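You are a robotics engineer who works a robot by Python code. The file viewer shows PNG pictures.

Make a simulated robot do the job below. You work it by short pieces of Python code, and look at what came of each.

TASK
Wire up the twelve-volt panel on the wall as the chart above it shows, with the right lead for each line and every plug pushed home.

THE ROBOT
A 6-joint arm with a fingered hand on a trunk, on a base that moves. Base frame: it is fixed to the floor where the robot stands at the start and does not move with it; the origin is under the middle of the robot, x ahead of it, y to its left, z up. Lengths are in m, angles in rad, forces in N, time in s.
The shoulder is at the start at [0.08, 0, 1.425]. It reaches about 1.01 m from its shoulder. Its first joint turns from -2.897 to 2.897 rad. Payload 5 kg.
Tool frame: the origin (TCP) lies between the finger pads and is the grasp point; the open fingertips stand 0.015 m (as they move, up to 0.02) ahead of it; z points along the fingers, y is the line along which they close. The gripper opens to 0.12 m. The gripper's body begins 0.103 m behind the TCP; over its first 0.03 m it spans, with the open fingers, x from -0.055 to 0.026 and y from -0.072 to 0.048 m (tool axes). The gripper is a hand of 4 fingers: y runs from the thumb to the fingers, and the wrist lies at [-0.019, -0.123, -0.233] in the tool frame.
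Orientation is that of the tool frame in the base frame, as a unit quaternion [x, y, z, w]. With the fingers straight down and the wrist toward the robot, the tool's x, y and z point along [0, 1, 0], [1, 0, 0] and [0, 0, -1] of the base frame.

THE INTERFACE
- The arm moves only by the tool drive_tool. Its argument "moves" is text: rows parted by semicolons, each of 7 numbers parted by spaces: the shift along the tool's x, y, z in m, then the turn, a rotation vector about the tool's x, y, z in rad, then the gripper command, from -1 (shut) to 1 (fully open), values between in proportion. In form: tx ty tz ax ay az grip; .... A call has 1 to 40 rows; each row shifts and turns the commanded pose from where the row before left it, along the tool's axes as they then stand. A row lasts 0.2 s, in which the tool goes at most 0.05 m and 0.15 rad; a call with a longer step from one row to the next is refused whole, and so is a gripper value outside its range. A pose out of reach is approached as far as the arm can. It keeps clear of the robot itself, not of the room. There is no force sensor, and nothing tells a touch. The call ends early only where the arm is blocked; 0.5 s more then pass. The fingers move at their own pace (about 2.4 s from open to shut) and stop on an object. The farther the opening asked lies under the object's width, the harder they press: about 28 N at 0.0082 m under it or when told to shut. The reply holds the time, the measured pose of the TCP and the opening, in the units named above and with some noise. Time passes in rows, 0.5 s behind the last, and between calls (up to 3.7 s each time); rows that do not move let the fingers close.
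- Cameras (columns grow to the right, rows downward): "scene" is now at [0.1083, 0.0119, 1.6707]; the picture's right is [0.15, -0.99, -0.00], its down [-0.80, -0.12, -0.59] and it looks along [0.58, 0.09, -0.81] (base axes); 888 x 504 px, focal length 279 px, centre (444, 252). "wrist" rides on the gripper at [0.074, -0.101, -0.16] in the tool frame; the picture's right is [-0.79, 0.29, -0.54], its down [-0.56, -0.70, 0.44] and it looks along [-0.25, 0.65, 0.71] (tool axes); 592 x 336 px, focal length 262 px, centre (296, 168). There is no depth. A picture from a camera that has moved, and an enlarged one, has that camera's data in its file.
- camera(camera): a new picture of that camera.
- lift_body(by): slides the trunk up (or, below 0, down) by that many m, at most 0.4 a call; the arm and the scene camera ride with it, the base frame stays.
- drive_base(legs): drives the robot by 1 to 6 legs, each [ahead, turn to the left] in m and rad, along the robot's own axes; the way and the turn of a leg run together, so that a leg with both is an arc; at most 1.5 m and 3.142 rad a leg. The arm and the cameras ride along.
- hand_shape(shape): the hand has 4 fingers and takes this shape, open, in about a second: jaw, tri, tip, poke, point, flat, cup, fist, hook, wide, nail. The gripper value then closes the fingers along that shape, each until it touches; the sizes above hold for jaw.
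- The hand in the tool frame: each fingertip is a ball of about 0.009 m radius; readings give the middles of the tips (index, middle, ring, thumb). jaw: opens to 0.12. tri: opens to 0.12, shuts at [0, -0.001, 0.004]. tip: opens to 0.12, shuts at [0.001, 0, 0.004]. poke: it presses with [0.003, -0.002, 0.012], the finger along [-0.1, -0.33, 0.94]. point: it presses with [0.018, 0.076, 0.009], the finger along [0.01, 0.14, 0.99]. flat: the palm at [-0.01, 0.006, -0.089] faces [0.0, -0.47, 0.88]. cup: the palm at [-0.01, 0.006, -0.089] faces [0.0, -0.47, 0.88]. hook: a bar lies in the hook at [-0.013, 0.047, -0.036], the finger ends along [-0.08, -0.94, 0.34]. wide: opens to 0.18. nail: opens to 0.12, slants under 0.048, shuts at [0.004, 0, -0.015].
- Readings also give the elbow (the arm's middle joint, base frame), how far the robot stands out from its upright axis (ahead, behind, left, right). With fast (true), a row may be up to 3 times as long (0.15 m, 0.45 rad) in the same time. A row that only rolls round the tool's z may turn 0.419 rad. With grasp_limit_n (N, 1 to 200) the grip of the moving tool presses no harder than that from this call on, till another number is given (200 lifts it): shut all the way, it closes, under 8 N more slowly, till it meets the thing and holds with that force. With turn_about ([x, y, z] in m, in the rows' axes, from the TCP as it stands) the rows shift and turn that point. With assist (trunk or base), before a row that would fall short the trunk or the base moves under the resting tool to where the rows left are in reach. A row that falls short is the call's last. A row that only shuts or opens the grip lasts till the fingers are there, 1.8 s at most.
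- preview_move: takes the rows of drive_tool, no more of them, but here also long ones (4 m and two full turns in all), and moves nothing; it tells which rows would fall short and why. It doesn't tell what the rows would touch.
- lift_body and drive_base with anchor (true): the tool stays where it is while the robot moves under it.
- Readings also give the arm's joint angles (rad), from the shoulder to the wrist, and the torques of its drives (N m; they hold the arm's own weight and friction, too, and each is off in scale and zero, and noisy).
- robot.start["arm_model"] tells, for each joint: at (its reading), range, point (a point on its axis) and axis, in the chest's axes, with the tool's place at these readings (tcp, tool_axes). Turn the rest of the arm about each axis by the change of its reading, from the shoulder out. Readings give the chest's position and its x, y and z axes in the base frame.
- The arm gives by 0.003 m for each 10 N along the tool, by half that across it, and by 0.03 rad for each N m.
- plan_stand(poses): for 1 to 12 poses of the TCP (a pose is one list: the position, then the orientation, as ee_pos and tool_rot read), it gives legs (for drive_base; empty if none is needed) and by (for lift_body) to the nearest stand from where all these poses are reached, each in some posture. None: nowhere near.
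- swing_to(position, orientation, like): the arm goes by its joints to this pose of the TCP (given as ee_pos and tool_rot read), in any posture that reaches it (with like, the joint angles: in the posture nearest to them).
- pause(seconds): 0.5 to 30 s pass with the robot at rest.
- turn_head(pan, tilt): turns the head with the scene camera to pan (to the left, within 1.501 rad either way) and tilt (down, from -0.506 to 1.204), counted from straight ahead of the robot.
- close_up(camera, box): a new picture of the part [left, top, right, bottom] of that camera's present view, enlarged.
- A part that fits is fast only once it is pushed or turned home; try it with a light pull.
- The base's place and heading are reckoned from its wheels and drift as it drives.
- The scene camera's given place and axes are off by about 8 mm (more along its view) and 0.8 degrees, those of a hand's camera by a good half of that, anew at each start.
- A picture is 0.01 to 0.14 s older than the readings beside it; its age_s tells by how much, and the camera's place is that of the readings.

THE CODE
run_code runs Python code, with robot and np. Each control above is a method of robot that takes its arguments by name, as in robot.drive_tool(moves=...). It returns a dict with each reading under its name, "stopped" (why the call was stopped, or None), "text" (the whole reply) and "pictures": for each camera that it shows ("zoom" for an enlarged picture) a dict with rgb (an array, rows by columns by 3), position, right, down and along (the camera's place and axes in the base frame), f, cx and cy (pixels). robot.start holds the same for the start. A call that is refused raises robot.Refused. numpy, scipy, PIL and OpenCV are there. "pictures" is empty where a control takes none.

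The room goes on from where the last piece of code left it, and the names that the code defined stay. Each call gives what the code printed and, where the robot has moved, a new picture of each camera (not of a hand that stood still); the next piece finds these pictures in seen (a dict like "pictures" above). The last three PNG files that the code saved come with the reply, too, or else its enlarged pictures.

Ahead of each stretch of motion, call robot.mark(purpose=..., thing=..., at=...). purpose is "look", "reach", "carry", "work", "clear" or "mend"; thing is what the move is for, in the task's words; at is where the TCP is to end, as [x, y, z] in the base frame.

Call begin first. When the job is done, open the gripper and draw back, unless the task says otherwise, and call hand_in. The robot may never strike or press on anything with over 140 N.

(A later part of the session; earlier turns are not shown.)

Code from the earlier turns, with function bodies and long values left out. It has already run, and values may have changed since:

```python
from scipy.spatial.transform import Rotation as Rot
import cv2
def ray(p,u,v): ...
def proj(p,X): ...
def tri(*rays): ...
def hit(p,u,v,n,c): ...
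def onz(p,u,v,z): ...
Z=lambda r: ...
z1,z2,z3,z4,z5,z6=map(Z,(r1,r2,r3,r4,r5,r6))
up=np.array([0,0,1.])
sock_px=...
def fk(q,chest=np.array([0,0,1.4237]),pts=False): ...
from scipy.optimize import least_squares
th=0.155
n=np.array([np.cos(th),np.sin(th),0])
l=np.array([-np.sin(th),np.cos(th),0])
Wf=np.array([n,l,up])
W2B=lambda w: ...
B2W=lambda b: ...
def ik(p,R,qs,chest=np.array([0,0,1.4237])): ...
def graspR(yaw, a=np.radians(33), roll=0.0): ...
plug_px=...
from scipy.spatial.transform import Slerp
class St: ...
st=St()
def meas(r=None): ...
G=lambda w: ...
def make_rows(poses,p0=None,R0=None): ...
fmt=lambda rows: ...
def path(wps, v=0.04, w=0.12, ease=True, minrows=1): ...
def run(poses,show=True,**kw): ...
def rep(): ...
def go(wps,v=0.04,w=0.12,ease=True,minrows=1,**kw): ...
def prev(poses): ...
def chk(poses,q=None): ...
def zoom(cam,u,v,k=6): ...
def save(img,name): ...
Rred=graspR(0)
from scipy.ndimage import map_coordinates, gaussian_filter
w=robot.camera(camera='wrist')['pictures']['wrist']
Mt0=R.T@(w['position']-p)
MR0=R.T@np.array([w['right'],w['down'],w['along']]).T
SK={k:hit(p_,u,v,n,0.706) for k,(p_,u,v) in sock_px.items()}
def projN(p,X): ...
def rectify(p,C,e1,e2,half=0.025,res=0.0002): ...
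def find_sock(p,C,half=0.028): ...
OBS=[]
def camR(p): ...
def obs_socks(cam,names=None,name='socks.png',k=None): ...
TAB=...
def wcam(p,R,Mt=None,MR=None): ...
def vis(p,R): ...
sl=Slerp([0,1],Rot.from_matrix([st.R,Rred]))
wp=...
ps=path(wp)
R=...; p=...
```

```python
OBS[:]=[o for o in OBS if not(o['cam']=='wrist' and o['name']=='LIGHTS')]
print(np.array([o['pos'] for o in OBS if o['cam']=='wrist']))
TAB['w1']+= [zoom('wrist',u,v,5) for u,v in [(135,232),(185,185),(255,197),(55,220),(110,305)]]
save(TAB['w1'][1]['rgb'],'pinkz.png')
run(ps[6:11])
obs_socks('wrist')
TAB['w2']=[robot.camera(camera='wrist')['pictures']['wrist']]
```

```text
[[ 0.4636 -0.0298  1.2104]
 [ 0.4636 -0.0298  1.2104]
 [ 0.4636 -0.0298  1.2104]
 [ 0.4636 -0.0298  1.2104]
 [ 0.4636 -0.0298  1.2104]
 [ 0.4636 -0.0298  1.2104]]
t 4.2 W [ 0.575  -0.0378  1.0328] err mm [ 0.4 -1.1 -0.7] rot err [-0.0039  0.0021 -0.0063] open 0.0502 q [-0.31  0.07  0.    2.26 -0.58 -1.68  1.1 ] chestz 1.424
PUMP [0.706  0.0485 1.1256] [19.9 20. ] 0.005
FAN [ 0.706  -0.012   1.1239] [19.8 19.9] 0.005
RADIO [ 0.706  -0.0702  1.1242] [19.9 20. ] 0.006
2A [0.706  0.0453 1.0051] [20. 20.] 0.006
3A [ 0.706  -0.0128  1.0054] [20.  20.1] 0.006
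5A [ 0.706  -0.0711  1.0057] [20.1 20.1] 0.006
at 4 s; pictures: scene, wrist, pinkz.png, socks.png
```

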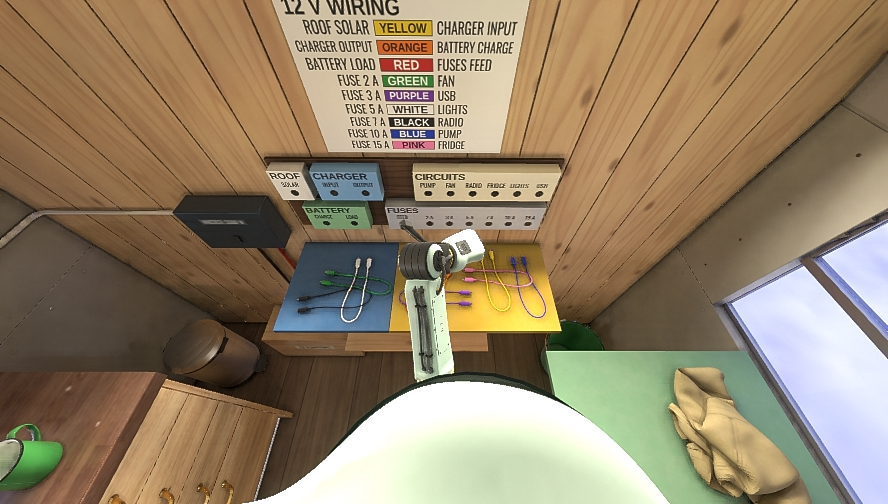

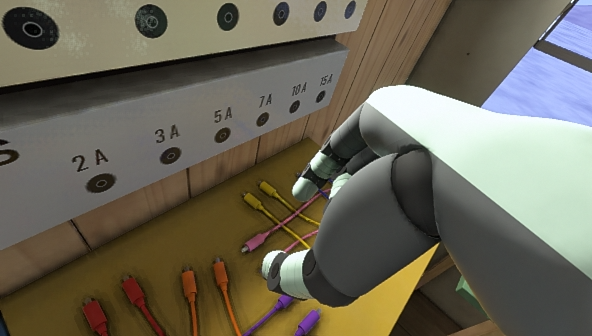

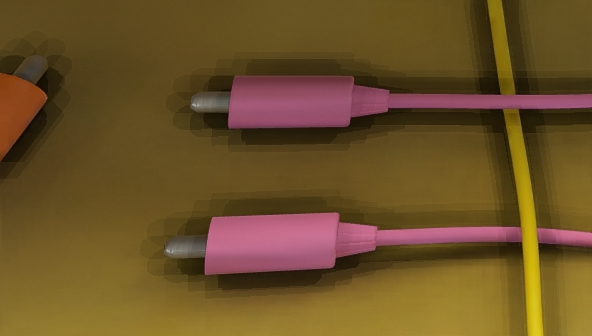

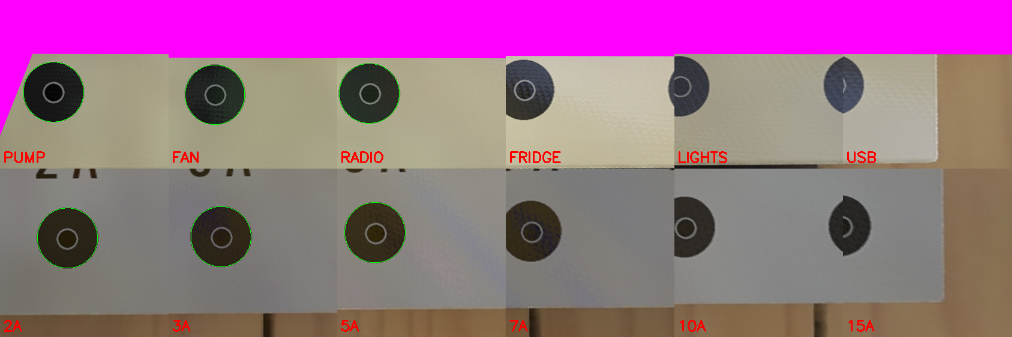

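```python
UP=['SOLAR','INPUT','OUTPUT','PUMP','FAN','RADIO','FRIDGE','LIGHTS','USB'];NAMES=list(SK)
CAL=dict(wrist=np.zeros(6),scene=np.zeros(6),th=0.155,c=0.72,zl=1.0,zu=1.127,lat={k:B2W(SK[k])[1] for k in NAMES},views={})
EXTRA={}
def corr(pos,R,d): return pos+R@d[:3],R@Rot.from_rotvec(d[3:]).as_matrix()
def fix(p,cam):
    pos,R=corr(np.array(p['position']),camR(p),CAL[cam]);q=dict(p);q.update(position=pos,right=R[:,0],down=R[:,1],along=R[:,2]);return q
def BA(sp=0.0004,sr=0.0012,verbose=True):
    global n,l,Wf,th
    views=sorted(set(o['view'] for o in OBS if o['cam']=='wrist'));ex=sorted(set(o['name'] for o in OBS)-set(NAMES))
    x0=np.r_[CAL['wrist'],CAL['scene'],CAL['th'],CAL['c'],CAL['zl'],CAL['zu'],[CAL['lat'][k] for k in NAMES],np.zeros(6*len(views)),np.ravel([EXTRA[k] for k in ex])]
    def unpack(x):
        t=x[12];nn=np.array([np.cos(t),np.sin(t),0]);ll=np.array([-np.sin(t),np.cos(t),0])
        X={k:nn*x[13]+ll*x[16+i]+up*(x[15] if k in UP else x[14]) for i,k in enumerate(NAMES)}
        o_=34+6*len(views)
        for i,k in enumerate(ex): X[k]=x[o_+3*i:o_+3*i+3]
        return X
    def f(x):
        X=unpack(x);res=[];cache={}
        for o in OBS:
            key=(o['view'],tuple(o['pos']))
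            if key not in cache:
                pos,R=corr(o['pos'],o['R'],x[:6] if o['cam']=='wrist' else x[6:12])
                if o['cam']=='wrist':
                    j=34+6*views.index(o['view']);pos,R=corr(pos,R,x[j:j+6])
                cache[key]=(pos,R)
            pos,R=cache[key]
            d=R.T@(X[o['name']]-pos);res+=list((d[:2]/d[2]-o['xy'])/o.get('sig',0.0004 if o['cam']=='wrist' else 0.0002))
        res+=list(x[:3]/0.004)+list(x[3:6]/0.007)+list(x[6:9]/0.008)+list(x[9:12]/0.012)
        res+=list((x[34:34+6*len(views)].reshape(-1,6)/np.r_[[sp]*3,[sr]*3]).ravel())
        return np.array(res)
    s=least_squares(f,x0,loss='soft_l1',f_scale=2.0,x_scale=0.001);x=s.x
    cov=np.linalg.inv(s.jac.T@s.jac);sd=np.sqrt(np.diag(cov))
    CAL.update(wrist=x[:6],scene=x[6:12],th=x[12],c=x[13],zl=x[14],zu=x[15],lat={k:x[16+i] for i,k in enumerate(NAMES)},views={v:x[34+6*i:40+6*i] for i,v in enumerate(views)})
    X=unpack(x)
    for k in NAMES:SK[k]=X[k]
    for k in ex:EXTRA[k]=X[k]
    th=x[12];n=np.array([np.cos(th),np.sin(th),0]);l=np.array([-np.sin(th),np.cos(th),0]);Wf=np.array([n,l,up])
    if verbose:
        print('rms',np.sqrt(np.mean(s.fun[:2*len(OBS)]**2)).round(2),'max',np.abs(s.fun[:2*len(OBS)]).max().round(1))
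        print('wrist',x[:6],sd[:6]);print('scene',x[6:12],sd[6:12]);print('panel',x[12:16],sd[12:16]);print('lat',x[16:34],sd[16:34].max())
        for v in views:print(v,(CAL['views'][v]*1000).round(2))
        for k in ex:print(k,B2W(X[k]))
BA()
def obs_socks(cam,names=None,name='socks.png',k=None,view=None):
    full=fix(robot.camera(camera=cam)['pictures'][cam],cam);Hd,Wd=full['rgb'].shape[:2];ims=[]
    if view is None: view=max(o['view'] for o in OBS)+1
    for nm in (names or SK):
        uv=proj(full,SK[nm]);dz=(SK[nm]-full['position'])@full['along']
        if dz<0.03 or not(8<uv[0]<Wd-8 and 8<uv[1]<Hd-8): continue
        kk=k or float(np.clip(Hd/(0.06*full['f']/dz),1.5,6))
        zz=zoom(cam,*uv,kk);d,im=find_sock(fix(zz,cam),SK[nm],0.02);cv2.putText(im,nm,(5,195),0,0.7,(255,0,0),2);ims.append(im)
        if d and d['dev']<0.012:
            OBS.append(dict(cam=cam,view=view,name=nm,xy=d['xy'],pos=np.array(zz['position']),R=camR(zz)));print(nm,(B2W(d['X']-SK[nm])*1000).round(1),d['dia'].round(1),round(d['dev'],3))
    if ims and name:
        while len(ims)%6: ims.append(np.zeros_like(ims[0]))
        save(cv2.resize(np.vstack([np.hstack(ims[i:i+6]) for i in range(0,len(ims),6)]),None,fx=0.6,fy=0.6),name)
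    return view
obs_socks('wrist',['FRIDGE','LIGHTS','USB','7A','10A','15A'],view=2)
BA()
TAB['w2']+=[zoom('wrist',u,v,4) for u,v in [(115,300),(205,275),(255,215)]]
```

```text
rms 3.53 max 19.8
wrist [ 0.0035  0.0032 -0.001   0.0068 -0.0021  0.003 ] [0.0024 0.0033 0.0034 0.0042 0.0035 0.0044]
scene [-0.0097 -0.0011 -0.0004  0.0021  0.0081 -0.0091] [0.004  0.0038 0.0059 0.0032 0.0033 0.0042]
panel [0.161  0.7196 0.9889 1.1188] [0.0053 0.002  0.0055 0.0045]
lat [ 0.4219  0.3096  0.2197  0.3739  0.284   0.1241  0.042  -0.0247 -0.0888 -0.1533 -0.2177 -0.2823  0.0382 -0.0254 -0.0895 -0.1536 -0.2179 -0.2822] 0.006852234337965059
1 [ 0.    0.11  0.26 -1.24  0.09  0.33]
2 [ 0.03 -0.08 -0.27  1.52 -0.15 -0.24]
FRIDGE [-0.  -0.3 -0.4] [21.9 22.2] 0.006
LIGHTS [ 0.  -0.7  0. ] [21.9 22.2] 0.005
USB [ 0.  -1.1  0.5] [21.9 22.3] 0.005
7A [-0.  -0.4 -0.3] [21.8 22.2] 0.006
10A [ 0.  -0.7 -0.2] [21.9 22.2] 0.005
15A [-0.  -1.3 -0. ] [21.9 22.5] 0.006
rms 4.32 max 32.7
wrist [ 0.0028  0.0029 -0.0008 -0.0011 -0.0025  0.0034] [0.0023 0.0033 0.0034 0.0022 0.0032 0.0039]
scene [-0.0111 -0.0017 -0.0011 -0.0002  0.0086 -0.0053] [0.0039 0.0036 0.0058 0.0022 0.003  0.0039]
panel [0.1558 0.7206 0.9858 1.1164] [0.0049 0.0019 0.0052 0.0043]
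lat [ 0.428   0.315   0.2247  0.38    0.2896  0.1289  0.0462 -0.0209 -0.0851 -0.1496 -0.2142 -0.2789  0.043  -0.021  -0.0855 -0.1499 -0.2144 -0.2789] 0.006485488194120842
1 [-0.    0.11  0.24 -0.64  0.33 -0.09]
2 [ 0.03 -0.08 -0.25  0.61 -0.41  0.18]
at 4 s; pictures: socks.png
```

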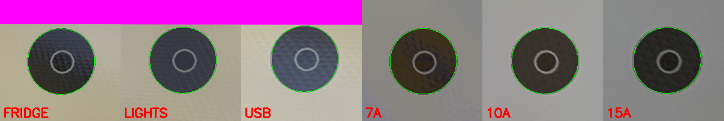

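```python
def resid():
    for o in OBS:
        pos,R=corr(o['pos'],o['R'],CAL[o['cam']])
        if o['cam']=='wrist':pos,R=corr(pos,R,CAL['views'].get(o['view'],np.zeros(6)))
        X=SK.get(o['name'],EXTRA.get(o['name']));d=R.T@(X-pos)
        print(o['view'],o['name'],o['xy'].round(3),((d[:2]/d[2]-o['xy'])*1000).round(2),o['pos'])
resid()
```

```text
0 SOLAR [-0.534 -0.212] [ 0.   -0.11] [0.1082 0.0119 1.6708]
0 INPUT [-0.393 -0.211] [ 0.   -0.09] [0.1082 0.0119 1.6708]
0 OUTPUT [-0.281 -0.211] [ 0.   -0.06] [0.1082 0.0119 1.6708]
0 CHARGE [-0.42  -0.103] [-0.   0.1] [0.1082 0.0119 1.6708]
0 LOAD [-0.321 -0.103] [-0.    0.08] [0.1082 0.0119 1.6708]
0 FEED [-0.144 -0.102] [-0.    0.06] [0.1082 0.0119 1.6708]
0 PUMP [-0.056 -0.21 ] [-3.1 -0. ] [0.1082 0.0119 1.6708]
0 FAN [ 0.024 -0.209] [0.22 0.03] [0.1082 0.0119 1.6708]
0 RADIO [ 0.103 -0.209] [-0.02  0.06] [0.1082 0.0119 1.6708]
0 FRIDGE [ 0.183 -0.208] [-0.09  0.04] [0.1082 0.0119 1.6708]
0 LIGHTS [ 0.262 -0.208] [-0.03  0.05] [0.1082 0.0119 1.6708]
0 USB [ 0.341 -0.208] [0.14 0.03] [0.1082 0.0119 1.6708]
0 2A [-0.051 -0.102] [0.37 0.01] [0.1082 0.0119 1.6708]
0 3A [ 0.02  -0.101] [0.15 0.03] [0.1082 0.0119 1.6708]
0 5A [ 0.09  -0.101] [ 0.04 -0.03] [0.1082 0.0119 1.6708]
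0 7A [ 0.16  -0.101] [-0.05 -0.05] [0.1082 0.0119 1.6708]
0 10A [ 0.231 -0.1  ] [-0.07 -0.03] [0.1082 0.0119 1.6708]
0 15A [ 0.301 -0.1  ] [-0.09 -0.1 ] [0.1082 0.0119 1.6708]
1 USB [ 0.141 -0.525] [-0.31  0.14] [ 0.4636 -0.0298  1.2104]
1 3A [-0.926 -0.352] [-0.02  0.01] [ 0.4636 -0.0298  1.2104]
1 5A [-0.63  -0.303] [-0.07 -0.04] [ 0.4636 -0.0298  1.2104]
1 7A [-0.393 -0.263] [ 0.06 -0.05] [ 0.4636 -0.0298  1.2104]
1 10A [-0.199 -0.23 ] [ 0.12 -0.03] [ 0.4636 -0.0298  1.2104]
1 15A [-0.037 -0.203] [0.31 0.  ] [ 0.4636 -0.0298  1.2104]
2 PUMP [-1.003 -0.531] [ 0.29 13.08] [0.5089 0.1519 1.1979]
2 FAN [-0.55  -0.558] [-0.22 -1.57] [0.5099 0.1494 1.1963]
2 RADIO [-0.259 -0.576] [-0.01 -0.98] [0.5098 0.1491 1.1964]
2 2A [-0.744  0.059] [-0.26  0.  ] [0.5098 0.1491 1.1964]
2 3A [-0.478 -0.046] [-0.13  0.03] [0.5098 0.1491 1.1964]
2 5A [-0.28  -0.125] [0.07 0.01] [0.5098 0.1491 1.1964]
2 FRIDGE [-0.056 -0.588] [ 0.14 -0.49] [0.5098 0.1491 1.1964]
2 LIGHTS [ 0.093 -0.598] [0.08 0.14] [0.5098 0.1491 1.1964]
2 USB [ 0.207 -0.605] [0.02 0.6 ] [0.5098 0.1491 1.1964]
2 7A [-0.127 -0.185] [0.04 0.03] [0.5098 0.1491 1.1964]
2 10A [-0.005 -0.233] [0.02 0.07] [0.5098 0.1491 1.1964]
2 15A [ 0.094 -0.273] [-0.15  0.15] [0.5098 0.1491 1.1964]
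at 4 s; pictures: none, as the robot has not moved
```

```python
OBS[:]=[o for o in OBS if not(o['view']==2 and o['name'] in('PUMP','FAN'))]
obs_socks('wrist',['PUMP','FAN'],view=2,name=None)
BA()
def settle(t=0.5,show=True):
    st.r=robot.pause(seconds=t)
    if show: rep()
Rred=graspR(0)
pR=tri(ray(fix(z5,'scene'),122,97),ray(fix(TAB['w2'][0],'wrist'),95,316));print('red1',B2W(pR[0]),pR[1])
go([(W2B([0.61,0.05,0.99]),sl(0.9).as_matrix(),G(0.035)),(W2B([0.645,0.10,0.905]),Rred,G(0.026))])
settle(0.8)
obs_socks('wrist')
BA()
```

```text
PUMP [ 0.  -3.  -0.8] [22.  22.1] 0.005
FAN [ 0.  -0.1 -0.7] [21.9 21.9] 0.005
rms 0.14 max 0.4
wrist [ 0.0029  0.0004  0.0004 -0.0034 -0.0029  0.0047] [0.0023 0.0032 0.0034 0.002  0.0032 0.0039]
scene [-0.0081 -0.0047  0.0045 -0.0009  0.0067 -0.0033] [0.0037 0.0034 0.0059 0.002  0.003  0.0038]
panel [0.1525 0.7215 0.9873 1.1171] [0.0048 0.0019 0.005  0.0042]
lat [ 0.4264  0.3139  0.2239  0.379   0.2889  0.129   0.044  -0.0199 -0.0839 -0.1479 -0.2118 -0.2758  0.0439 -0.0198 -0.0838 -0.1478 -0.2118 -0.2757] 0.006354276445100199
1 [-0.06  0.12  0.36 -0.72  0.45 -0.45]
2 [ 0.09 -0.11 -0.35  0.61 -0.54  0.59]
red1 [0.6818 0.1018 0.8441] [0.0002, 0.0002]
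t 6.3 W [0.6431 0.099  0.9041] err mm [-1.9 -1.  -0.9] rot err [-0.0029  0.0006  0.0054] open 0.0261 q [-0.66  0.26  0.    1.56 -0.83 -1.65  2.12] chestz 1.424
t 7.1 W [0.6436 0.099  0.9042] err mm [-1.4 -1.  -0.8] rot err [-0.0023  0.0005  0.0035] open 0.0249 q [-0.66  0.26  0.    1.56 -0.83 -1.65  2.12] chestz 1.424
FEED [-0.   2.3  1.6] [21.6 21.7] 0.006
2A [0.  3.4 1.6] [21.6 21.8] 0.006
3A [-0.   4.   1.7] [21.7 21.8] 0.006
rms 0.15 max 0.5
wrist [ 0.0023 -0.0023  0.0007 -0.0037 -0.002   0.0057] [0.0019 0.0023 0.0034 0.0015 0.0028 0.0036]
scene [-0.0078 -0.0075  0.0063 -0.0008  0.0068 -0.0023] [0.0031 0.0028 0.0048 0.0018 0.0026 0.0036]
panel [0.1512 0.7235 0.9894 1.1189] [0.0045 0.0014 0.0039 0.0036]
lat [ 0.4259  0.3136  0.2238  0.3786  0.2887  0.1292  0.0443 -0.0195 -0.0833 -0.1471 -0.2109 -0.2747  0.0443 -0.0193 -0.0832 -0.147  -0.2108 -0.2745] 0.0044722299383052845
1 [ 0.13  0.1   0.27 -0.61  0.94 -0.2 ]
2 [-0.3  -0.07 -0.59  0.74 -1.16  0.5 ]
3 [ 0.19 -0.05  0.24 -0.22  0.11 -0.13]
at 7 s; pictures: scene, wrist, socks.png
```

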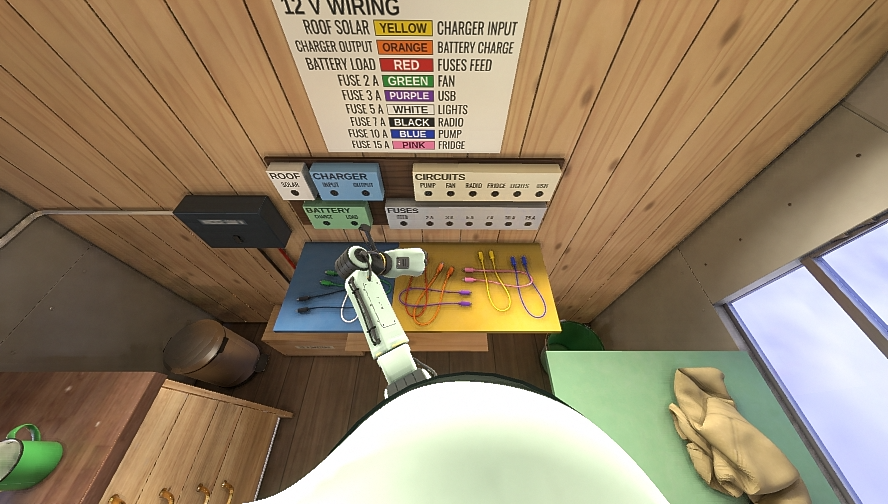

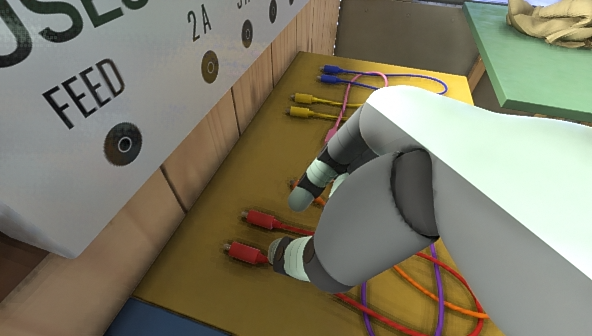

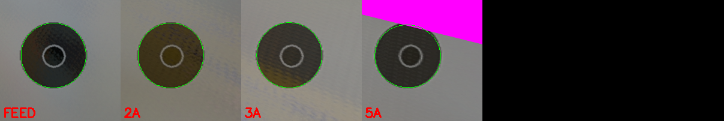

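```python
print(st.r['fingertips'],st.r['opening'])
def drawtips(zz,r=None,rad=0.009):
    r=r or st.r;p,R=meas(r);q=fix(zz,'wrist');im=zz['rgb'].copy()
    for i in (0,3):
        X=p+R@np.array(r['fingertips'][i]);d=X-q['position'];D=np.linalg.norm(d);d/=D
        e1=np.cross(d,q['down']);e1/=np.linalg.norm(e1);e2=np.cross(d,e1)
        for a_ in np.linspace(0,2*np.pi,40):
            uv=proj(q,X+rad*(np.cos(a_)*e1+np.sin(a_)*e2));cv2.circle(im,tuple(np.round(uv-0.5).astype(int).tolist()),1,(0,255,255),-1)
    return im
zt1=zoom('wrist',295,222,3);save(cv2.resize(drawtips(zt1),None,fx=1.7,fy=1.7,interpolation=cv2.INTER_CUBIC),'tips.png')
zt2=zoom('wrist',255,237,5);save(cv2.resize(zt2['rgb'],None,fx=1.7,fy=1.7,interpolation=cv2.INTER_CUBIC),'red.png')
TAB['w3']=[zt1,zt2,zoom('wrist',320,95,4)]
```

```text
[[0.0003, 0.0213, 0.0053], [-0.0114, -0.0039, -0.0563], [-0.0327, -0.0083, -0.0652], [0.0002, -0.0241, 0.0037]] 0.0249
at 7 s; pictures: tips.png, red.png
```

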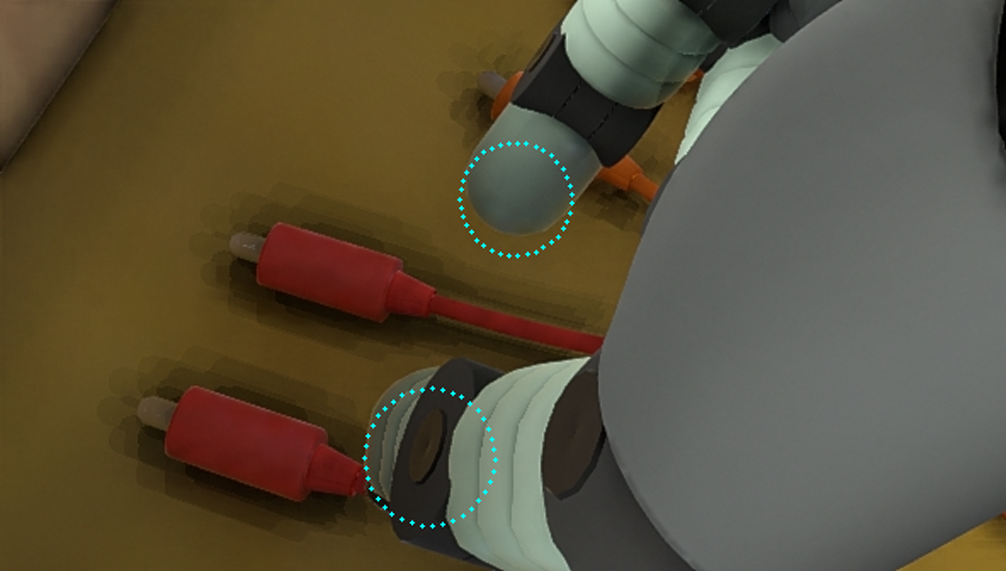

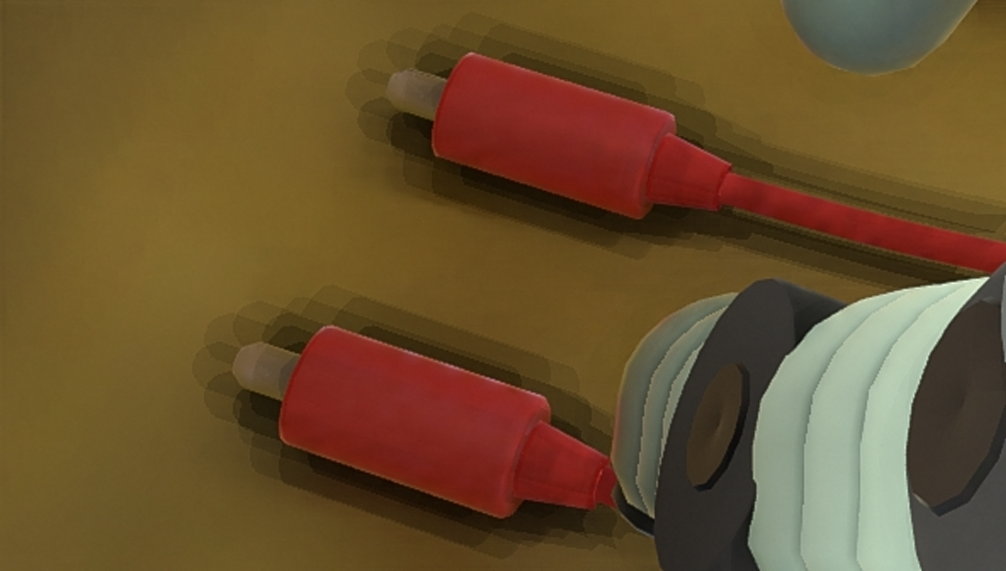

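```python
DIM=dict(r=0.008,L=0.030,f=0.0008,Lp=0.010,rp=0.003)
def sil(p,C,a,r,L,f,N=14):
    # outline samples of a cylinder (centre C, axis a): (s, radial unit vector), 2d normal
    c=p['position']-C;cp=c-a*(c@a);D=np.linalg.norm(cp);e1=cp/D;e2=np.cross(a,e1);ph=np.arccos(min(1,(r-f)/D));h=L/2-f;S=[]
    for sg in (1,-1):
        for s in np.linspace(-h+0.001,h-0.001,N): S.append((s,e1*np.cos(ph)+sg*e2*np.sin(ph),0))
    for sg in (1,-1):
        near=(c@a)*sg<h
        for t in (np.linspace(-1.2,1.2,N) if near else np.pi+np.linspace(-1.25,1.25,N)): S.append((sg*h,e1*np.cos(t)+e2*np.sin(t),sg))
    s=np.array([x[0] for x in S]);E=np.array([x[1] for x in S]);kind=np.array([x[2] for x in S])
    X=C+s[:,None]*a+(r-f)*E;uv=projN(p,X)
    T=np.where((kind==0)[:,None],a,np.cross(a,E));t2=projN(p,X+1e-4*T)-uv;t2/=np.linalg.norm(t2,axis=1)[:,None];nr=np.c_[t2[:,1],-t2[:,0]]
    nr*=np.sign(((uv-proj(p,C))*nr).sum(1))[:,None]
    return s/h,E,kind,X,uv,nr
def labim(p):
    if 'lab' not in p: p['lab']=cv2.GaussianBlur(p['rgb'].astype(np.float32),(0,0),0.9)
    return p['lab']
def samp(im,uv): return cv2.remap(im,(uv[...,0]-0.5).astype(np.float32),(uv[...,1]-0.5).astype(np.float32),cv2.INTER_LINEAR,borderMode=cv2.BORDER_REPLICATE)
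def feat(c):
    s=c.sum(-1,keepdims=True)+20
    return np.concatenate([c/s*3,0.35*np.log(s)],-1)
def edges(p,C,a,dim,wmm,ref=None):
    s,E,kind,X,uv,nr=sil(p,C,a,dim['r'],dim['L'],dim['f'])
    sc=p['f']/((C-p['position'])@p['along']);uv=uv+nr*dim['f']*sc
    w=max(2.5,wmm*1e-3*sc);ts=np.arange(-w-1,w+1.01,0.25)
    F=feat(samp(labim(p),uv[:,None,:]+ts[None,:,None]*nr[:,None,:]))
    g=np.linalg.norm(F[:,8:]-F[:,:-8],axis=-1);tm=ts[4:-4];g2=g*np.exp(-0.5*(tm/(1.2*w))**2)
    j=g2.argmax(1);t=np.zeros(len(j))
    for i,jj in enumerate(j):
        lo,hi=max(0,jj-6),min(len(tm),jj+7);ww=np.maximum(g[i,lo:hi]-0.5*g[i,jj],0)+1e-9;t[i]=(tm[lo:hi]*ww).sum()/ww.sum()
    pe=uv+nr*t[:,None];H_,W_=p['rgb'].shape[:2]
    inner=feat(samp(labim(p),(pe-nr*max(2.5,0.0009*sc))[:,None,:]))[:,0]
    if ref is None: ref=np.median(inner,0)
    dc=np.linalg.norm((inner-ref)*[1,1,1,0.6],axis=1)
    ok=(g[np.arange(len(j)),j]>0.04)&(dc<0.3)&(pe[:,0]>3)&(pe[:,0]<W_-3)&(pe[:,1]>3)&(pe[:,1]<H_-3)
    c2=proj(p,C);ax=proj(p,C+0.01*a)-c2;ax/=np.linalg.norm(ax);off=np.abs((pe-c2)@np.array([ax[1],-ax[0]]))/sc
    ok&=~((kind==-1)&(off<0.0052))
    if 'mask' in p: ok&=samp(p['mask'],pe[:,None,:])[:,0]<0.5
    return s[ok],E[ok],nr[ok],pe[ok],sc
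def axis(yaw,pit): return (np.cos(yaw)*n+np.sin(yaw)*l)*np.cos(pit)+up*np.sin(pit)
def fitplug(pics,C,yaw,pit=0.,prior=None,free_dim=False,ws=(3,2,1.2,0.8,0.5),zfix=None,verbose=True):
    # x: centre (base), yaw, pitch, r, L
    x=np.r_[C,yaw,pit,DIM['r'],DIM['L']];x0=x.copy()
    for wmm in ws:
        dim=dict(DIM,r=x[5],L=x[6]);Es=[edges(p,x[:3],axis(x[3],x[4]),dim,wmm) for p in pics]
        def f(x):
            a=axis(x[3],x[4]);res=[]
            for p,(s,E,nr,pe,sc) in zip(pics,Es):
                if len(s)==0: continue
                E2=E-np.outer(E@a,a);E2/=np.linalg.norm(E2,axis=1)[:,None]
                X=x[:3]+np.outer(s*(x[6]/2-DIM['f']),a)+(x[5]-DIM['f'])*E2
                scs=p['f']/((X-p['position'])@p['along'])
                res+=list((((projN(p,X)-pe)*nr).sum(1)+DIM['f']*scs)/0.5)
            return np.array(res)
        def pr(x):
            res=list((x[5:]-[DIM['r'],DIM['L']])/(0.002 if free_dim else 1e-6))+list((x[:3]-x0[:3])/0.02)+list((x[3:5]-x0[3:5])/0.5)
            if zfix is not None: res+=[(x[2]-zfix)/2e-5,x[4]/0.001]
            if prior: res+=list(prior(x[:3],axis(x[3],x[4])))
            return np.array(res)
        for it in range(4):
            wt=1/np.sqrt(1+(f(x)/(max(1.5,wmm*3) if it else 30))**2)
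            s_=least_squares(lambda x:np.r_[f(x)*wt,pr(x)],x,x_scale=[1e-3]*3+[0.02]*2+[1e-4]*2,diff_step=None);x=s_.x
    rr=f(x);sd=np.sqrt(np.diag(np.linalg.pinv(s_.jac.T@s_.jac)))
    for p,e in zip(pics,Es): p['last']=e[3]
    if verbose: print('W',B2W(x[:3]),'yaw %.1f pit %.1f'%(np.degrees(x[3]),np.degrees(x[4])),'r,L',(x[5:]*1000).round(2),'n',[len(e[0]) for e in Es],'med px %.2f'%(np.median(np.abs(rr))*0.5),'sd deg',np.degrees(sd[3:5]).round(1))
    return x
def drawplug(p,C,a,size=300,half=0.034,im=None,r=None,L=None):
    r=r or DIM['r'];L=L or DIM['L']
    sc=p['f']/((C-p['position'])@p['along']);c2=proj(p,C);k=size/(2*half*sc)
    M=np.array([[k,0,size/2-k*(c2[0]-0.5)-0.5],[0,k,size/2-k*(c2[1]-0.5)-0.5]]);im=cv2.warpAffine(p['rgb'],M,(size,size),flags=cv2.INTER_CUBIC)
    T=lambda uv:tuple(np.round((uv-c2)*k+size/2-0.5).astype(int).tolist())
    s,E,kind,X,uv,nr=sil(p,C,a,r,L,DIM['f'])
    for u in uv+nr*DIM['f']*sc: cv2.circle(im,T(u),1,(0,255,255),-1)
    for u in p.get('last',[]): cv2.circle(im,T(u),1,(255,0,255),-1)
    cv2.drawMarker(im,T(proj(p,C+a*(L/2+DIM['Lp']))),(0,255,0),0,8)
    return im
def fixv(p,cam,view=None):
    q=fix(p,cam)
    if view is not None and view in CAL['views']:
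        pos,R=corr(q['position'],camR(q),CAL['views'][view]);q.update(position=pos,right=R[:,0],down=R[:,1],along=R[:,2])
    return q
pics=[fix(TAB['scene'][1],'scene'),fixv(TAB['w2'][1],'wrist',2),fixv(zt2,'wrist',3)]
ims=[]
for a_,b_ in [((122,98),(415/1.7,420/1.7)),((177,98),(555/1.7,135/1.7))]:
    C,e=tri(ray(fix(z5,'scene'),*a_),ray(pics[2],*b_));print(B2W(C),e)
    x=fitplug(pics,C,0.,free_dim=True)
    ims.append(np.hstack([drawplug(p,x[:3],axis(x[3],x[4]),330,r=x[5],L=x[6]) for p in pics]))
save(np.vstack(ims),'fit.png')
```

```text
[0.6914 0.1038 0.8338] [0.0003, 0.0003]
W [0.6916 0.1031 0.8312] yaw -1.7 pit -1.3 r,L [ 7.22 28.  ] n [48, 50, 48] med px 0.33 sd deg [0.1 0.4]
[0.6908 0.0636 0.8339] [0.0009, 0.0009]
W [0.6906 0.063  0.8313] yaw -1.4 pit -0.5 r,L [ 7.15 28.08] n [47, 50, 43] med px 0.38 sd deg [0.2 0.4]
at 7 s; pictures: fit.png
```

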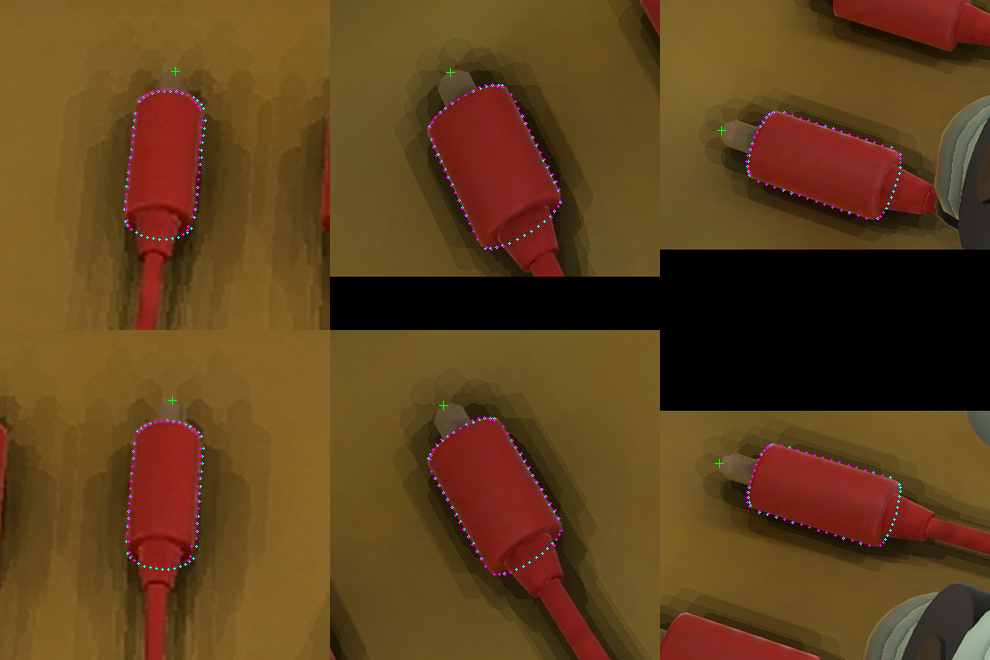

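```python
DIM.update(r=0.00715,L=0.028,Lp=0.0095)
ZP=0.8312
PL={}
def add_obs(nm,raw,cam,view,C,yaw,sig=0.0006,minn=30):
    p=fixv(raw,cam,view);uv=proj(p,C);H_,W_=p['rgb'].shape[:2];m=0.017*p['f']/((C-p['position'])@p['along'])
    if not(m<uv[0]<W_-m and m<uv[1]<H_-m): return None
    x=fitplug([p],C,yaw,zfix=C[2],verbose=False,ws=(5,4,3,2,1.2,0.8,0.5))
    if len(p['last'])<minn: return None
    uv=proj(p,x[:3]);OBS.append(dict(cam=cam,view=view,name=nm,xy=np.array([(uv[0]-p['cx'])/p['f'],(uv[1]-p['cy'])/p['f']]),pos=np.array(raw['position']),R=camR(raw),sig=sig))
    return x,drawplug(p,x[:3],axis(x[3],0),140,0.026)
ims=[]
for k,(p_,a_,b_) in plug_px.items():
    q=fix(p_,'scene');A=onz(q,*a_,ZP);B=onz(q,*b_,ZP);d=B2W(A-B);yaw=np.arctan2(d[1],d[0]);C=(A+B)/2
    for raw in TAB['scene']+[p_]:
        o=add_obs(k,raw,'scene',0,C,yaw,0.0003)
        if o: PL[k]=o[0];EXTRA[k]=o[0][:3];ims.append(o[1]);print(k,B2W(o[0][:3]),np.degrees(o[0][3]).round(1));break
for view,key in [(10,'w0'),(1,'w1'),(2,'w2'),(3,'w3')]:
    for k in PL:
        if k[:5] in('white','green','black'):continue
        if view==3 and k[:3] not in('red','yel','blu'):continue
        if view==2 and k[:3] in('pur','blu') or (view==2 and k=='pink2'):continue
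        for raw in sorted(TAB[key],key=lambda z:-z['f']):
            if raw['f']<500: continue
            o=add_obs(k,raw,'wrist',view,EXTRA[k],PL[k][3])
            if o: im=o[1];cv2.putText(im,'%d %s'%(view,k),(2,12),0,0.45,(255,255,255),1);ims.append(im);print(view,k,(B2W(o[0][:3]-EXTRA[k])*1000).round(1),np.degrees(o[0][3]-PL[k][3]).round(1));break
while len(ims)%8: ims.append(np.zeros_like(ims[0]))
save(np.vstack([np.hstack(ims[i:i+8]) for i in range(0,len(ims),8)]),'fit.png')
```

```text
white1 [0.6752 0.3068 0.8312] 1.9
white2 [0.6759 0.2676 0.8312] 0.9
green1 [0.6315 0.393  0.8312] 79.0
green2 [0.5922 0.4009 0.8312] 79.1
black1 [0.5326 0.4589 0.8312] 100.2
black2 [0.4926 0.4505 0.8312] 101.1
red1 [0.6915 0.1032 0.8312] -0.6
red2 [0.6905 0.0631 0.8312] -0.6
orange1 [0.6557 0.0111 0.8312] -23.6
orange2 [ 0.6403 -0.0257  0.8312] -23.7
purple1 [ 0.5559 -0.074   0.8312] -92.8
purple2 [ 0.516  -0.072   0.8312] -92.9
pink1 [ 0.6459 -0.091   0.8312] 87.6
pink2 [ 0.6063 -0.0893  0.8312] 87.3
yellow1 [ 0.7069 -0.1383  0.8312] 5.7
yellow2 [ 0.7115 -0.1777  0.8312] 6.1
blue1 [ 0.6844 -0.254   0.8312] 4.7
blue2 [ 0.6874 -0.2935  0.8312] 2.4
10 pink1 [1.2 1.  0. ] -0.1
10 pink2 [1.1 1.  0. ] 0.0
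10 yellow1 [ 0.2  0.5 -0. ] 0.5
10 yellow2 [ 0.3  0.5 -0. ] 0.2
10 blue1 [1.  0.7 0. ] 0.2
10 blue2 [ 1.   0.6 -0. ] 0.3
1 orange1 [ 0.1 -0.1 -0. ] 0.3
1 orange2 [0.  0.1 0. ] 0.6
1 purple1 [ 0.1  0.1 -0. ] -0.0
1 pink1 [0.1 0.4 0. ] -0.1
1 pink2 [0.  0.4 0. ] -0.2
1 yellow1 [0.3 0.  0. ] 0.5
1 yellow2 [0.1 0.  0. ] 0.4
1 blue1 [ 0.2 -0.1  0. ] -0.4
1 blue2 [ 0.3 -0.2  0. ] 0.2
2 red1 [ 0.2 -0.2  0. ] -1.3
2 red2 [ 0.2 -0.2  0. ] -0.6
2 orange1 [-0.  -0.2  0. ] 0.3
2 orange2 [-0.3 -0.2  0. ] 0.6
2 pink1 [-0.1  0.1  0. ] -0.1
2 yellow1 [ 0.1 -0.4  0. ] 0.5
2 yellow2 [-0.1 -0.3  0. ] 0.5
3 red1 [ 0.2 -0.1  0. ] -0.7
3 red2 [ 0.3 -0.2 -0. ] -0.7
3 yellow1 [-0.1 -0.7  0. ] -0.2
3 yellow2 [-0.3 -0.4 -0. ] 0.8
3 blue1 [-0.3 -1.5  0. ] -0.9
3 blue2 [-0.4 -0.6 -0. ] -0.0
at 7 s; pictures: fit.png
```

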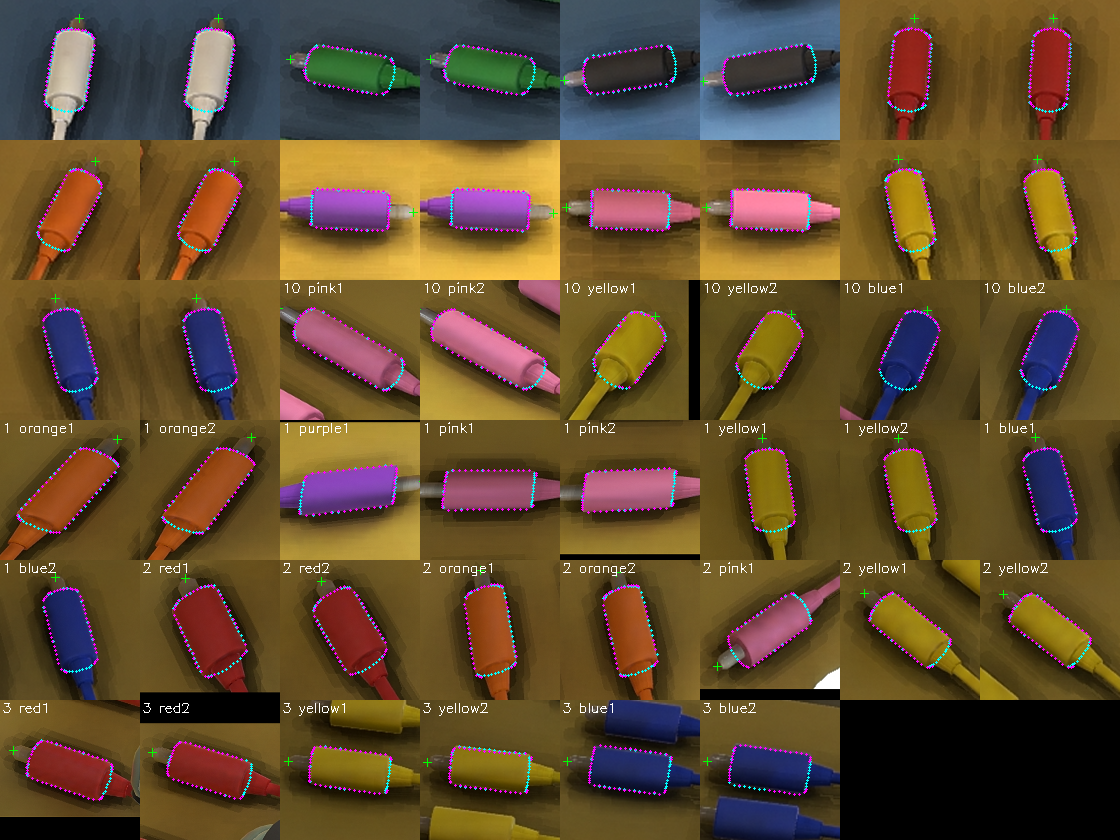

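```python
TIPOBS=[]
def BA(sp=0.0003,sr=0.001,verbose=True,tipsig=0.004):
    global n,l,Wf,th,ZP
    views=sorted(set(o['view'] for o in OBS if o['cam']=='wrist'));ex=sorted(set(o['name'] for o in OBS)-set(NAMES))
    x0=np.r_[CAL['wrist'],CAL['scene'],CAL['th'],CAL['c'],CAL['zl'],CAL['zu'],[CAL['lat'][k] for k in NAMES],np.ravel([CAL['views'].get(v,np.zeros(6)) for v in views]),np.ravel([EXTRA[k] for k in ex])]
    o_=34+6*len(views);allv=sorted(set(o['view'] for o in OBS))
    names=NAMES+ex;ni=np.array([names.index(o['name']) for o in OBS]);P0=np.array([o['pos'] for o in OBS]);R0=np.array([o['R'] for o in OBS]);XY=np.array([o['xy'] for o in OBS])
    isw=np.array([o['cam']=='wrist' for o in OBS]);vi=np.array([views.index(o['view']) if o['cam']=='wrist' else 0 for o in OBS]);sig=np.array([o.get('sig',0.0003 if o['cam']=='wrist' else 0.00015) for o in OBS])
    isup=np.array([k in UP for k in NAMES])
    def unpack(x):
        t=x[12];nn=np.array([np.cos(t),np.sin(t),0]);ll=np.array([-np.sin(t),np.cos(t),0])
        return np.vstack([nn*x[13]+np.outer(x[16:34],ll)+np.outer(np.where(isup,x[15],x[14]),up),x[o_:].reshape(-1,3)])
    def f(x):
        X=unpack(x);d=np.einsum('nji,nj->ni',R0,X[ni]-P0)
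        c1=np.where(isw[:,None],x[:6],x[6:12]);d=Rot.from_rotvec(-c1[:,3:]).apply(d-c1[:,:3])
        c2=x[34:o_].reshape(-1,6)[vi]*isw[:,None];d=Rot.from_rotvec(-c2[:,3:]).apply(d-c2[:,:3])
        res=[((d[:,:2]/d[:,2:]-XY)/sig[:,None]).ravel(),x[:3]/0.004,x[3:6]/0.007,x[6:9]/0.008,x[9:12]/0.012,(x[34:o_].reshape(-1,6)/np.r_[[sp]*3,[sr]*3]).ravel(),(X[18:,2]-X[18:,2].mean())/0.0002]
        for Xt,xy in TIPOBS:
            pos,R=corr(Mt0,MR0,x[:6]);d=R.T@(Xt-pos);res.append((d[:2]/d[2]-xy)/tipsig)
        return np.concatenate(res)
    s=least_squares(f,x0,loss='soft_l1',f_scale=2.0,x_scale=0.001);x=s.x
    sd=np.sqrt(np.diag(np.linalg.pinv(s.jac.T@s.jac)))
    CAL.update(wrist=x[:6],scene=x[6:12],th=x[12],c=x[13],zl=x[14],zu=x[15],lat={k:x[16+i] for i,k in enumerate(NAMES)},views={v:x[34+6*i:40+6*i] for i,v in enumerate(views)})
    X=unpack(x)
    for i,k in enumerate(names):(SK if i<18 else EXTRA)[k]=X[i]
    ZP=X[18:,2].mean()
    th=x[12];n=np.array([np.cos(th),np.sin(th),0]);l=np.array([-np.sin(th),np.cos(th),0]);Wf=np.array([n,l,up])
    if verbose:
        print('rms',np.sqrt(np.mean(s.fun[:2*len(OBS)]**2)).round(2),'max',np.abs(s.fun[:2*len(OBS)]).max().round(1),'ZP',ZP.round(4),sd[o_+2].round(4))
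        print('wrist',x[:6],sd[:6]);print('scene',x[6:12],sd[6:12]);print('panel',x[12:16],sd[12:16]);print('lat',x[16:34],sd[16:34].max())
        for v in views[-6:]:print(v,(CAL['views'][v]*1000).round(2))
BA()
print(B2W(EXTRA['red1']))
BA(sp=0.0001,sr=0.0003)
print(B2W(EXTRA['red1']))
zt3=zoom('wrist',300,198,6);save(cv2.resize(drawtips(zt3),None,fx=1.7,fy=1.7,interpolation=cv2.INTER_CUBIC),'tips.png')
```

```text
rms 0.34 max 1.6 ZP 0.8327 0.0037
wrist [ 0.0016 -0.0029  0.0005 -0.0039 -0.0016  0.0063] [0.0013 0.0017 0.0034 0.0009 0.0015 0.0023]
scene [-0.0089 -0.0083  0.0082 -0.0006  0.0075 -0.0013] [0.0021 0.0019 0.0039 0.0012 0.0016 0.0022]
panel [0.15   0.7238 0.9901 1.1193] [0.0028 0.0012 0.0035 0.0035]
lat [ 0.426   0.314   0.2244  0.3788  0.2892  0.13    0.0454 -0.0182 -0.0818 -0.1455 -0.2091 -0.2728  0.0454 -0.018  -0.0817 -0.1454 -0.209  -0.2725] 0.0027713081565881553
1 [ 0.03 -0.11  0.36 -0.85  0.82 -0.21]
2 [-0.36  0.09 -0.48  0.74 -1.13  0.71]
3 [ 0.22 -0.07  0.28 -0.4   0.09 -0.38]
10 [ 0.08  0.08 -0.19  0.41  0.1   0.03]
[0.6919 0.1041 0.8326]
rms 0.43 max 1.7 ZP 0.8352 0.0035
wrist [ 0.0011 -0.004  -0.0014 -0.004  -0.0005  0.0087] [0.001  0.0014 0.0035 0.0006 0.001  0.0017]
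scene [-0.0107 -0.0093  0.0075 -0.      0.0085  0.0007] [0.0018 0.0016 0.0036 0.0011 0.0012 0.0016]
panel [0.1473 0.7238 0.9925 1.1214] [0.0021 0.0011 0.0034 0.0034]
lat [ 0.4282  0.3163  0.2268  0.381   0.2915  0.1326  0.0479 -0.0156 -0.0792 -0.1428 -0.2063 -0.2699  0.048  -0.0153 -0.079  -0.1425 -0.2061 -0.2695] 0.0021503545096591336
1 [ 0.11  0.08  0.21 -0.62  1.11 -0.22]
2 [-0.3  -0.03 -0.43  0.34 -0.76  0.24]
3 [ 0.09 -0.02  0.1  -0.08  0.05 -0.06]
10 [-0.01 -0.03 -0.06  0.22 -0.11  0.06]
[0.6921 0.1066 0.835 ]
at 7 s; pictures: tips.png
```

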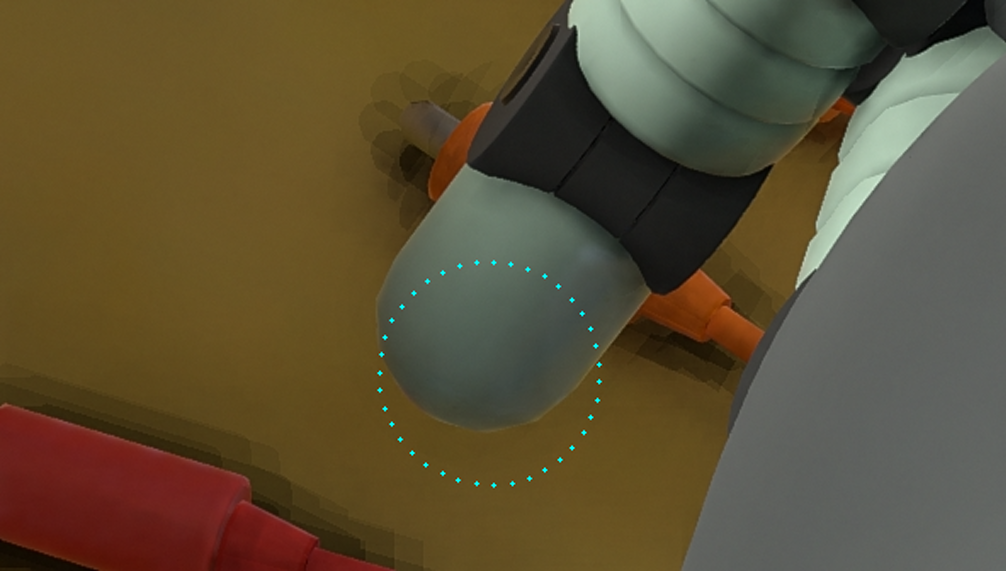

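```python
def ball_fit(zz,pts,rad=None):
    D=np.array([[(u-zz['cx'])/zz['f'],(v-zz['cy'])/zz['f'],1] for u,v in pts]);D/=np.linalg.norm(D,axis=1)[:,None]
    w_=np.linalg.lstsq(D,np.ones(len(D)),rcond=None)[0];c_=1/np.linalg.norm(w_);d=w_*c_
    return d[:2]/d[2],np.arccos(c_)
xy,ang=ball_fit(zt3,np.array([(378,305),(380,345),(390,378),(415,407),(450,425),(490,431),(530,420),(565,396)])/1.7)
Xt=np.array(st.r['fingertips'][0]);print(xy,ang*np.linalg.norm(Xt-Mt0),(MR0.T@(Xt-Mt0))[:2]/(MR0.T@(Xt-Mt0))[2])
TIPOBS.append((Xt,xy))
BA(sp=0.0005,sr=0.0012,tipsig=0.003)
print(B2W(EXTRA['red1']))
save(cv2.resize(drawtips(zt1),None,fx=1.7,fy=1.7,interpolation=cv2.INTER_CUBIC),'tips.png')
```

```text
[0.0081 0.1284] 0.008708508645205375 [0.0244 0.127 ]
rms 0.33 max 1.8 ZP 0.8314 0.0023
wrist [ 0.0038 -0.0014 -0.0008 -0.0037 -0.0037  0.0027] [0.0008 0.0008 0.0028 0.0011 0.0015 0.0021]
scene [-0.0073 -0.0068  0.0032 -0.0013  0.0056 -0.0046] [0.0022 0.0013 0.0033 0.0011 0.0015 0.002 ]
panel [0.1541 0.7222 0.9896 1.1194] [0.0025 0.0009 0.0023 0.0024]
lat [ 0.4254  0.3129  0.223   0.3781  0.288   0.1281  0.0431 -0.0208 -0.0848 -0.1487 -0.2127 -0.2766  0.0431 -0.0207 -0.0847 -0.1487 -0.2127 -0.2765] 0.002977710318805127
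1 [-0.21 -0.26  0.41 -0.43  0.47 -0.05]
2 [-0.52 -0.15 -0.66  1.07 -1.4   1.06]
3 [ 0.41 -0.16  0.44 -0.65  0.16 -0.38]
10 [ 0.04  0.44 -0.23  0.14  0.11 -0.42]
[0.69   0.102  0.8314]
at 7 s; pictures: tips.png
```

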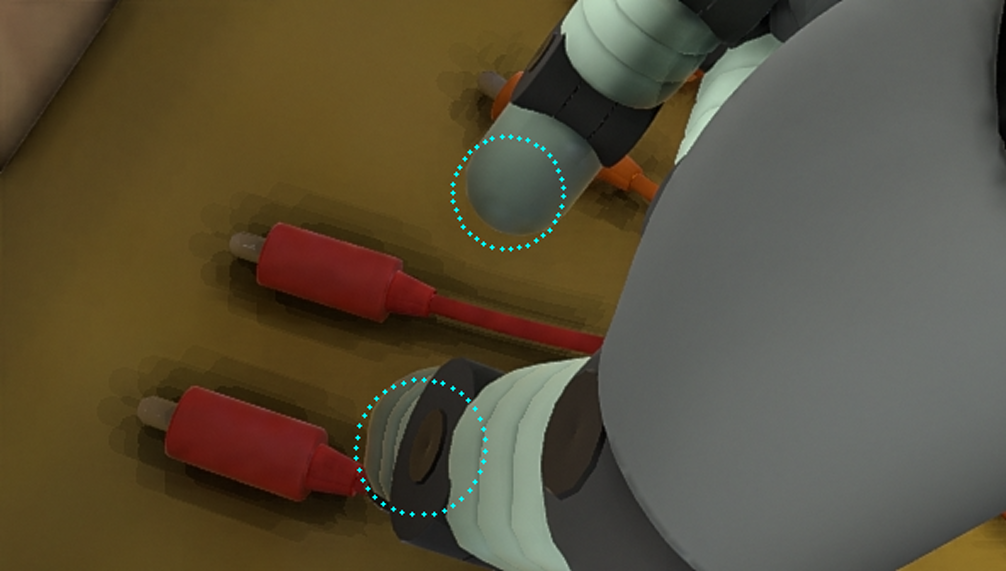

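```python
def picpose(zz):
    R=camR(zz)@MR0.T;return np.array(zz['position'])-R@Mt0,R
for zz in (zt1,zt3):
    p,R=picpose(zz);print(B2W(p),Wf@Rot.from_matrix(R@st.R.T).as_rotvec())
print('cmd',B2W(st.p))
for i in range(3):
    settle(0.5);print(st.r['fingertips'][0],st.r['fingertips'][3],st.r['joint torques'])
    p,R=picpose(robot.camera(camera='wrist')['pictures']['wrist']);print('  pic',B2W(p),Wf@Rot.from_matrix(R@st.R.T).as_rotvec())
print([ (o['name'],o['pos']) for o in OBS if o['view']==3])
```

```text
[0.6419 0.0963 0.9055] [-0.0018 -0.0012  0.0043]
[0.6419 0.0963 0.9055] [-0.0018 -0.0012  0.0043]
cmd [0.6452 0.0989 0.905 ]
t 7.6 W [0.6438 0.0979 0.9042] err mm [-1.4 -1.  -0.8] rot err [-0.0023  0.0005  0.0035] open 0.0249 q [-0.66  0.26  0.    1.56 -0.83 -1.65  2.12] chestz 1.424
[0.0003, 0.0213, 0.0053] [0.0002, -0.0241, 0.0037] [-2.89, 18.99, -1.3, 11.68, -1.82, 0.24, -0.28]
  pic [0.6419 0.0962 0.9055] [-0.0019 -0.0012  0.0044]
t 8.1 W [0.6438 0.0979 0.9042] err mm [-1.4 -1.  -0.8] rot err [-0.0023  0.0005  0.0035] open 0.0249 q [-0.66  0.26  0.    1.56 -0.83 -1.65  2.12] chestz 1.424
[0.0003, 0.0213, 0.0053] [0.0002, -0.0241, 0.0037] [-2.5, 19.14, -1.46, 11.78, -1.76, 0.31, -0.29]
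  pic [0.6419 0.0962 0.9055] [-0.0019 -0.0012  0.0044]
t 8.6 W [0.6438 0.0979 0.9042] err mm [-1.4 -1.  -0.8] rot err [-0.0023  0.0005  0.0035] open 0.0249 q [-0.66  0.26  0.    1.56 -0.83 -1.65  2.12] chestz 1.424
[0.0003, 0.0213, 0.0053] [0.0002, -0.0241, 0.0037] [-2.55, 19.43, -1.32, 11.56, -1.77, 0.28, -0.29]
  pic [0.6419 0.0963 0.9055] [-0.0019 -0.0012  0.0044]
[('FEED', array([0.5799, 0.2909, 1.0785])), ('2A', array([0.5799, 0.2909, 1.0785])), ('3A', array([0.5799, 0.2909, 1.0785])), ('red1', array([0.5799, 0.2909, 1.0785])), ('red2', array([0.5799, 0.2909, 1.0785])), ('yellow1', array([0.5799, 0.2909, 1.0785])), ('yellow2', array([0.5799, 0.2909, 1.0785])), ('blue1', array([0.5799, 0.2909, 1.0785])), ('blue2', array([0.5799, 0.2909, 1.0785]))]
at 9 s; pictures: scene, wrist
```

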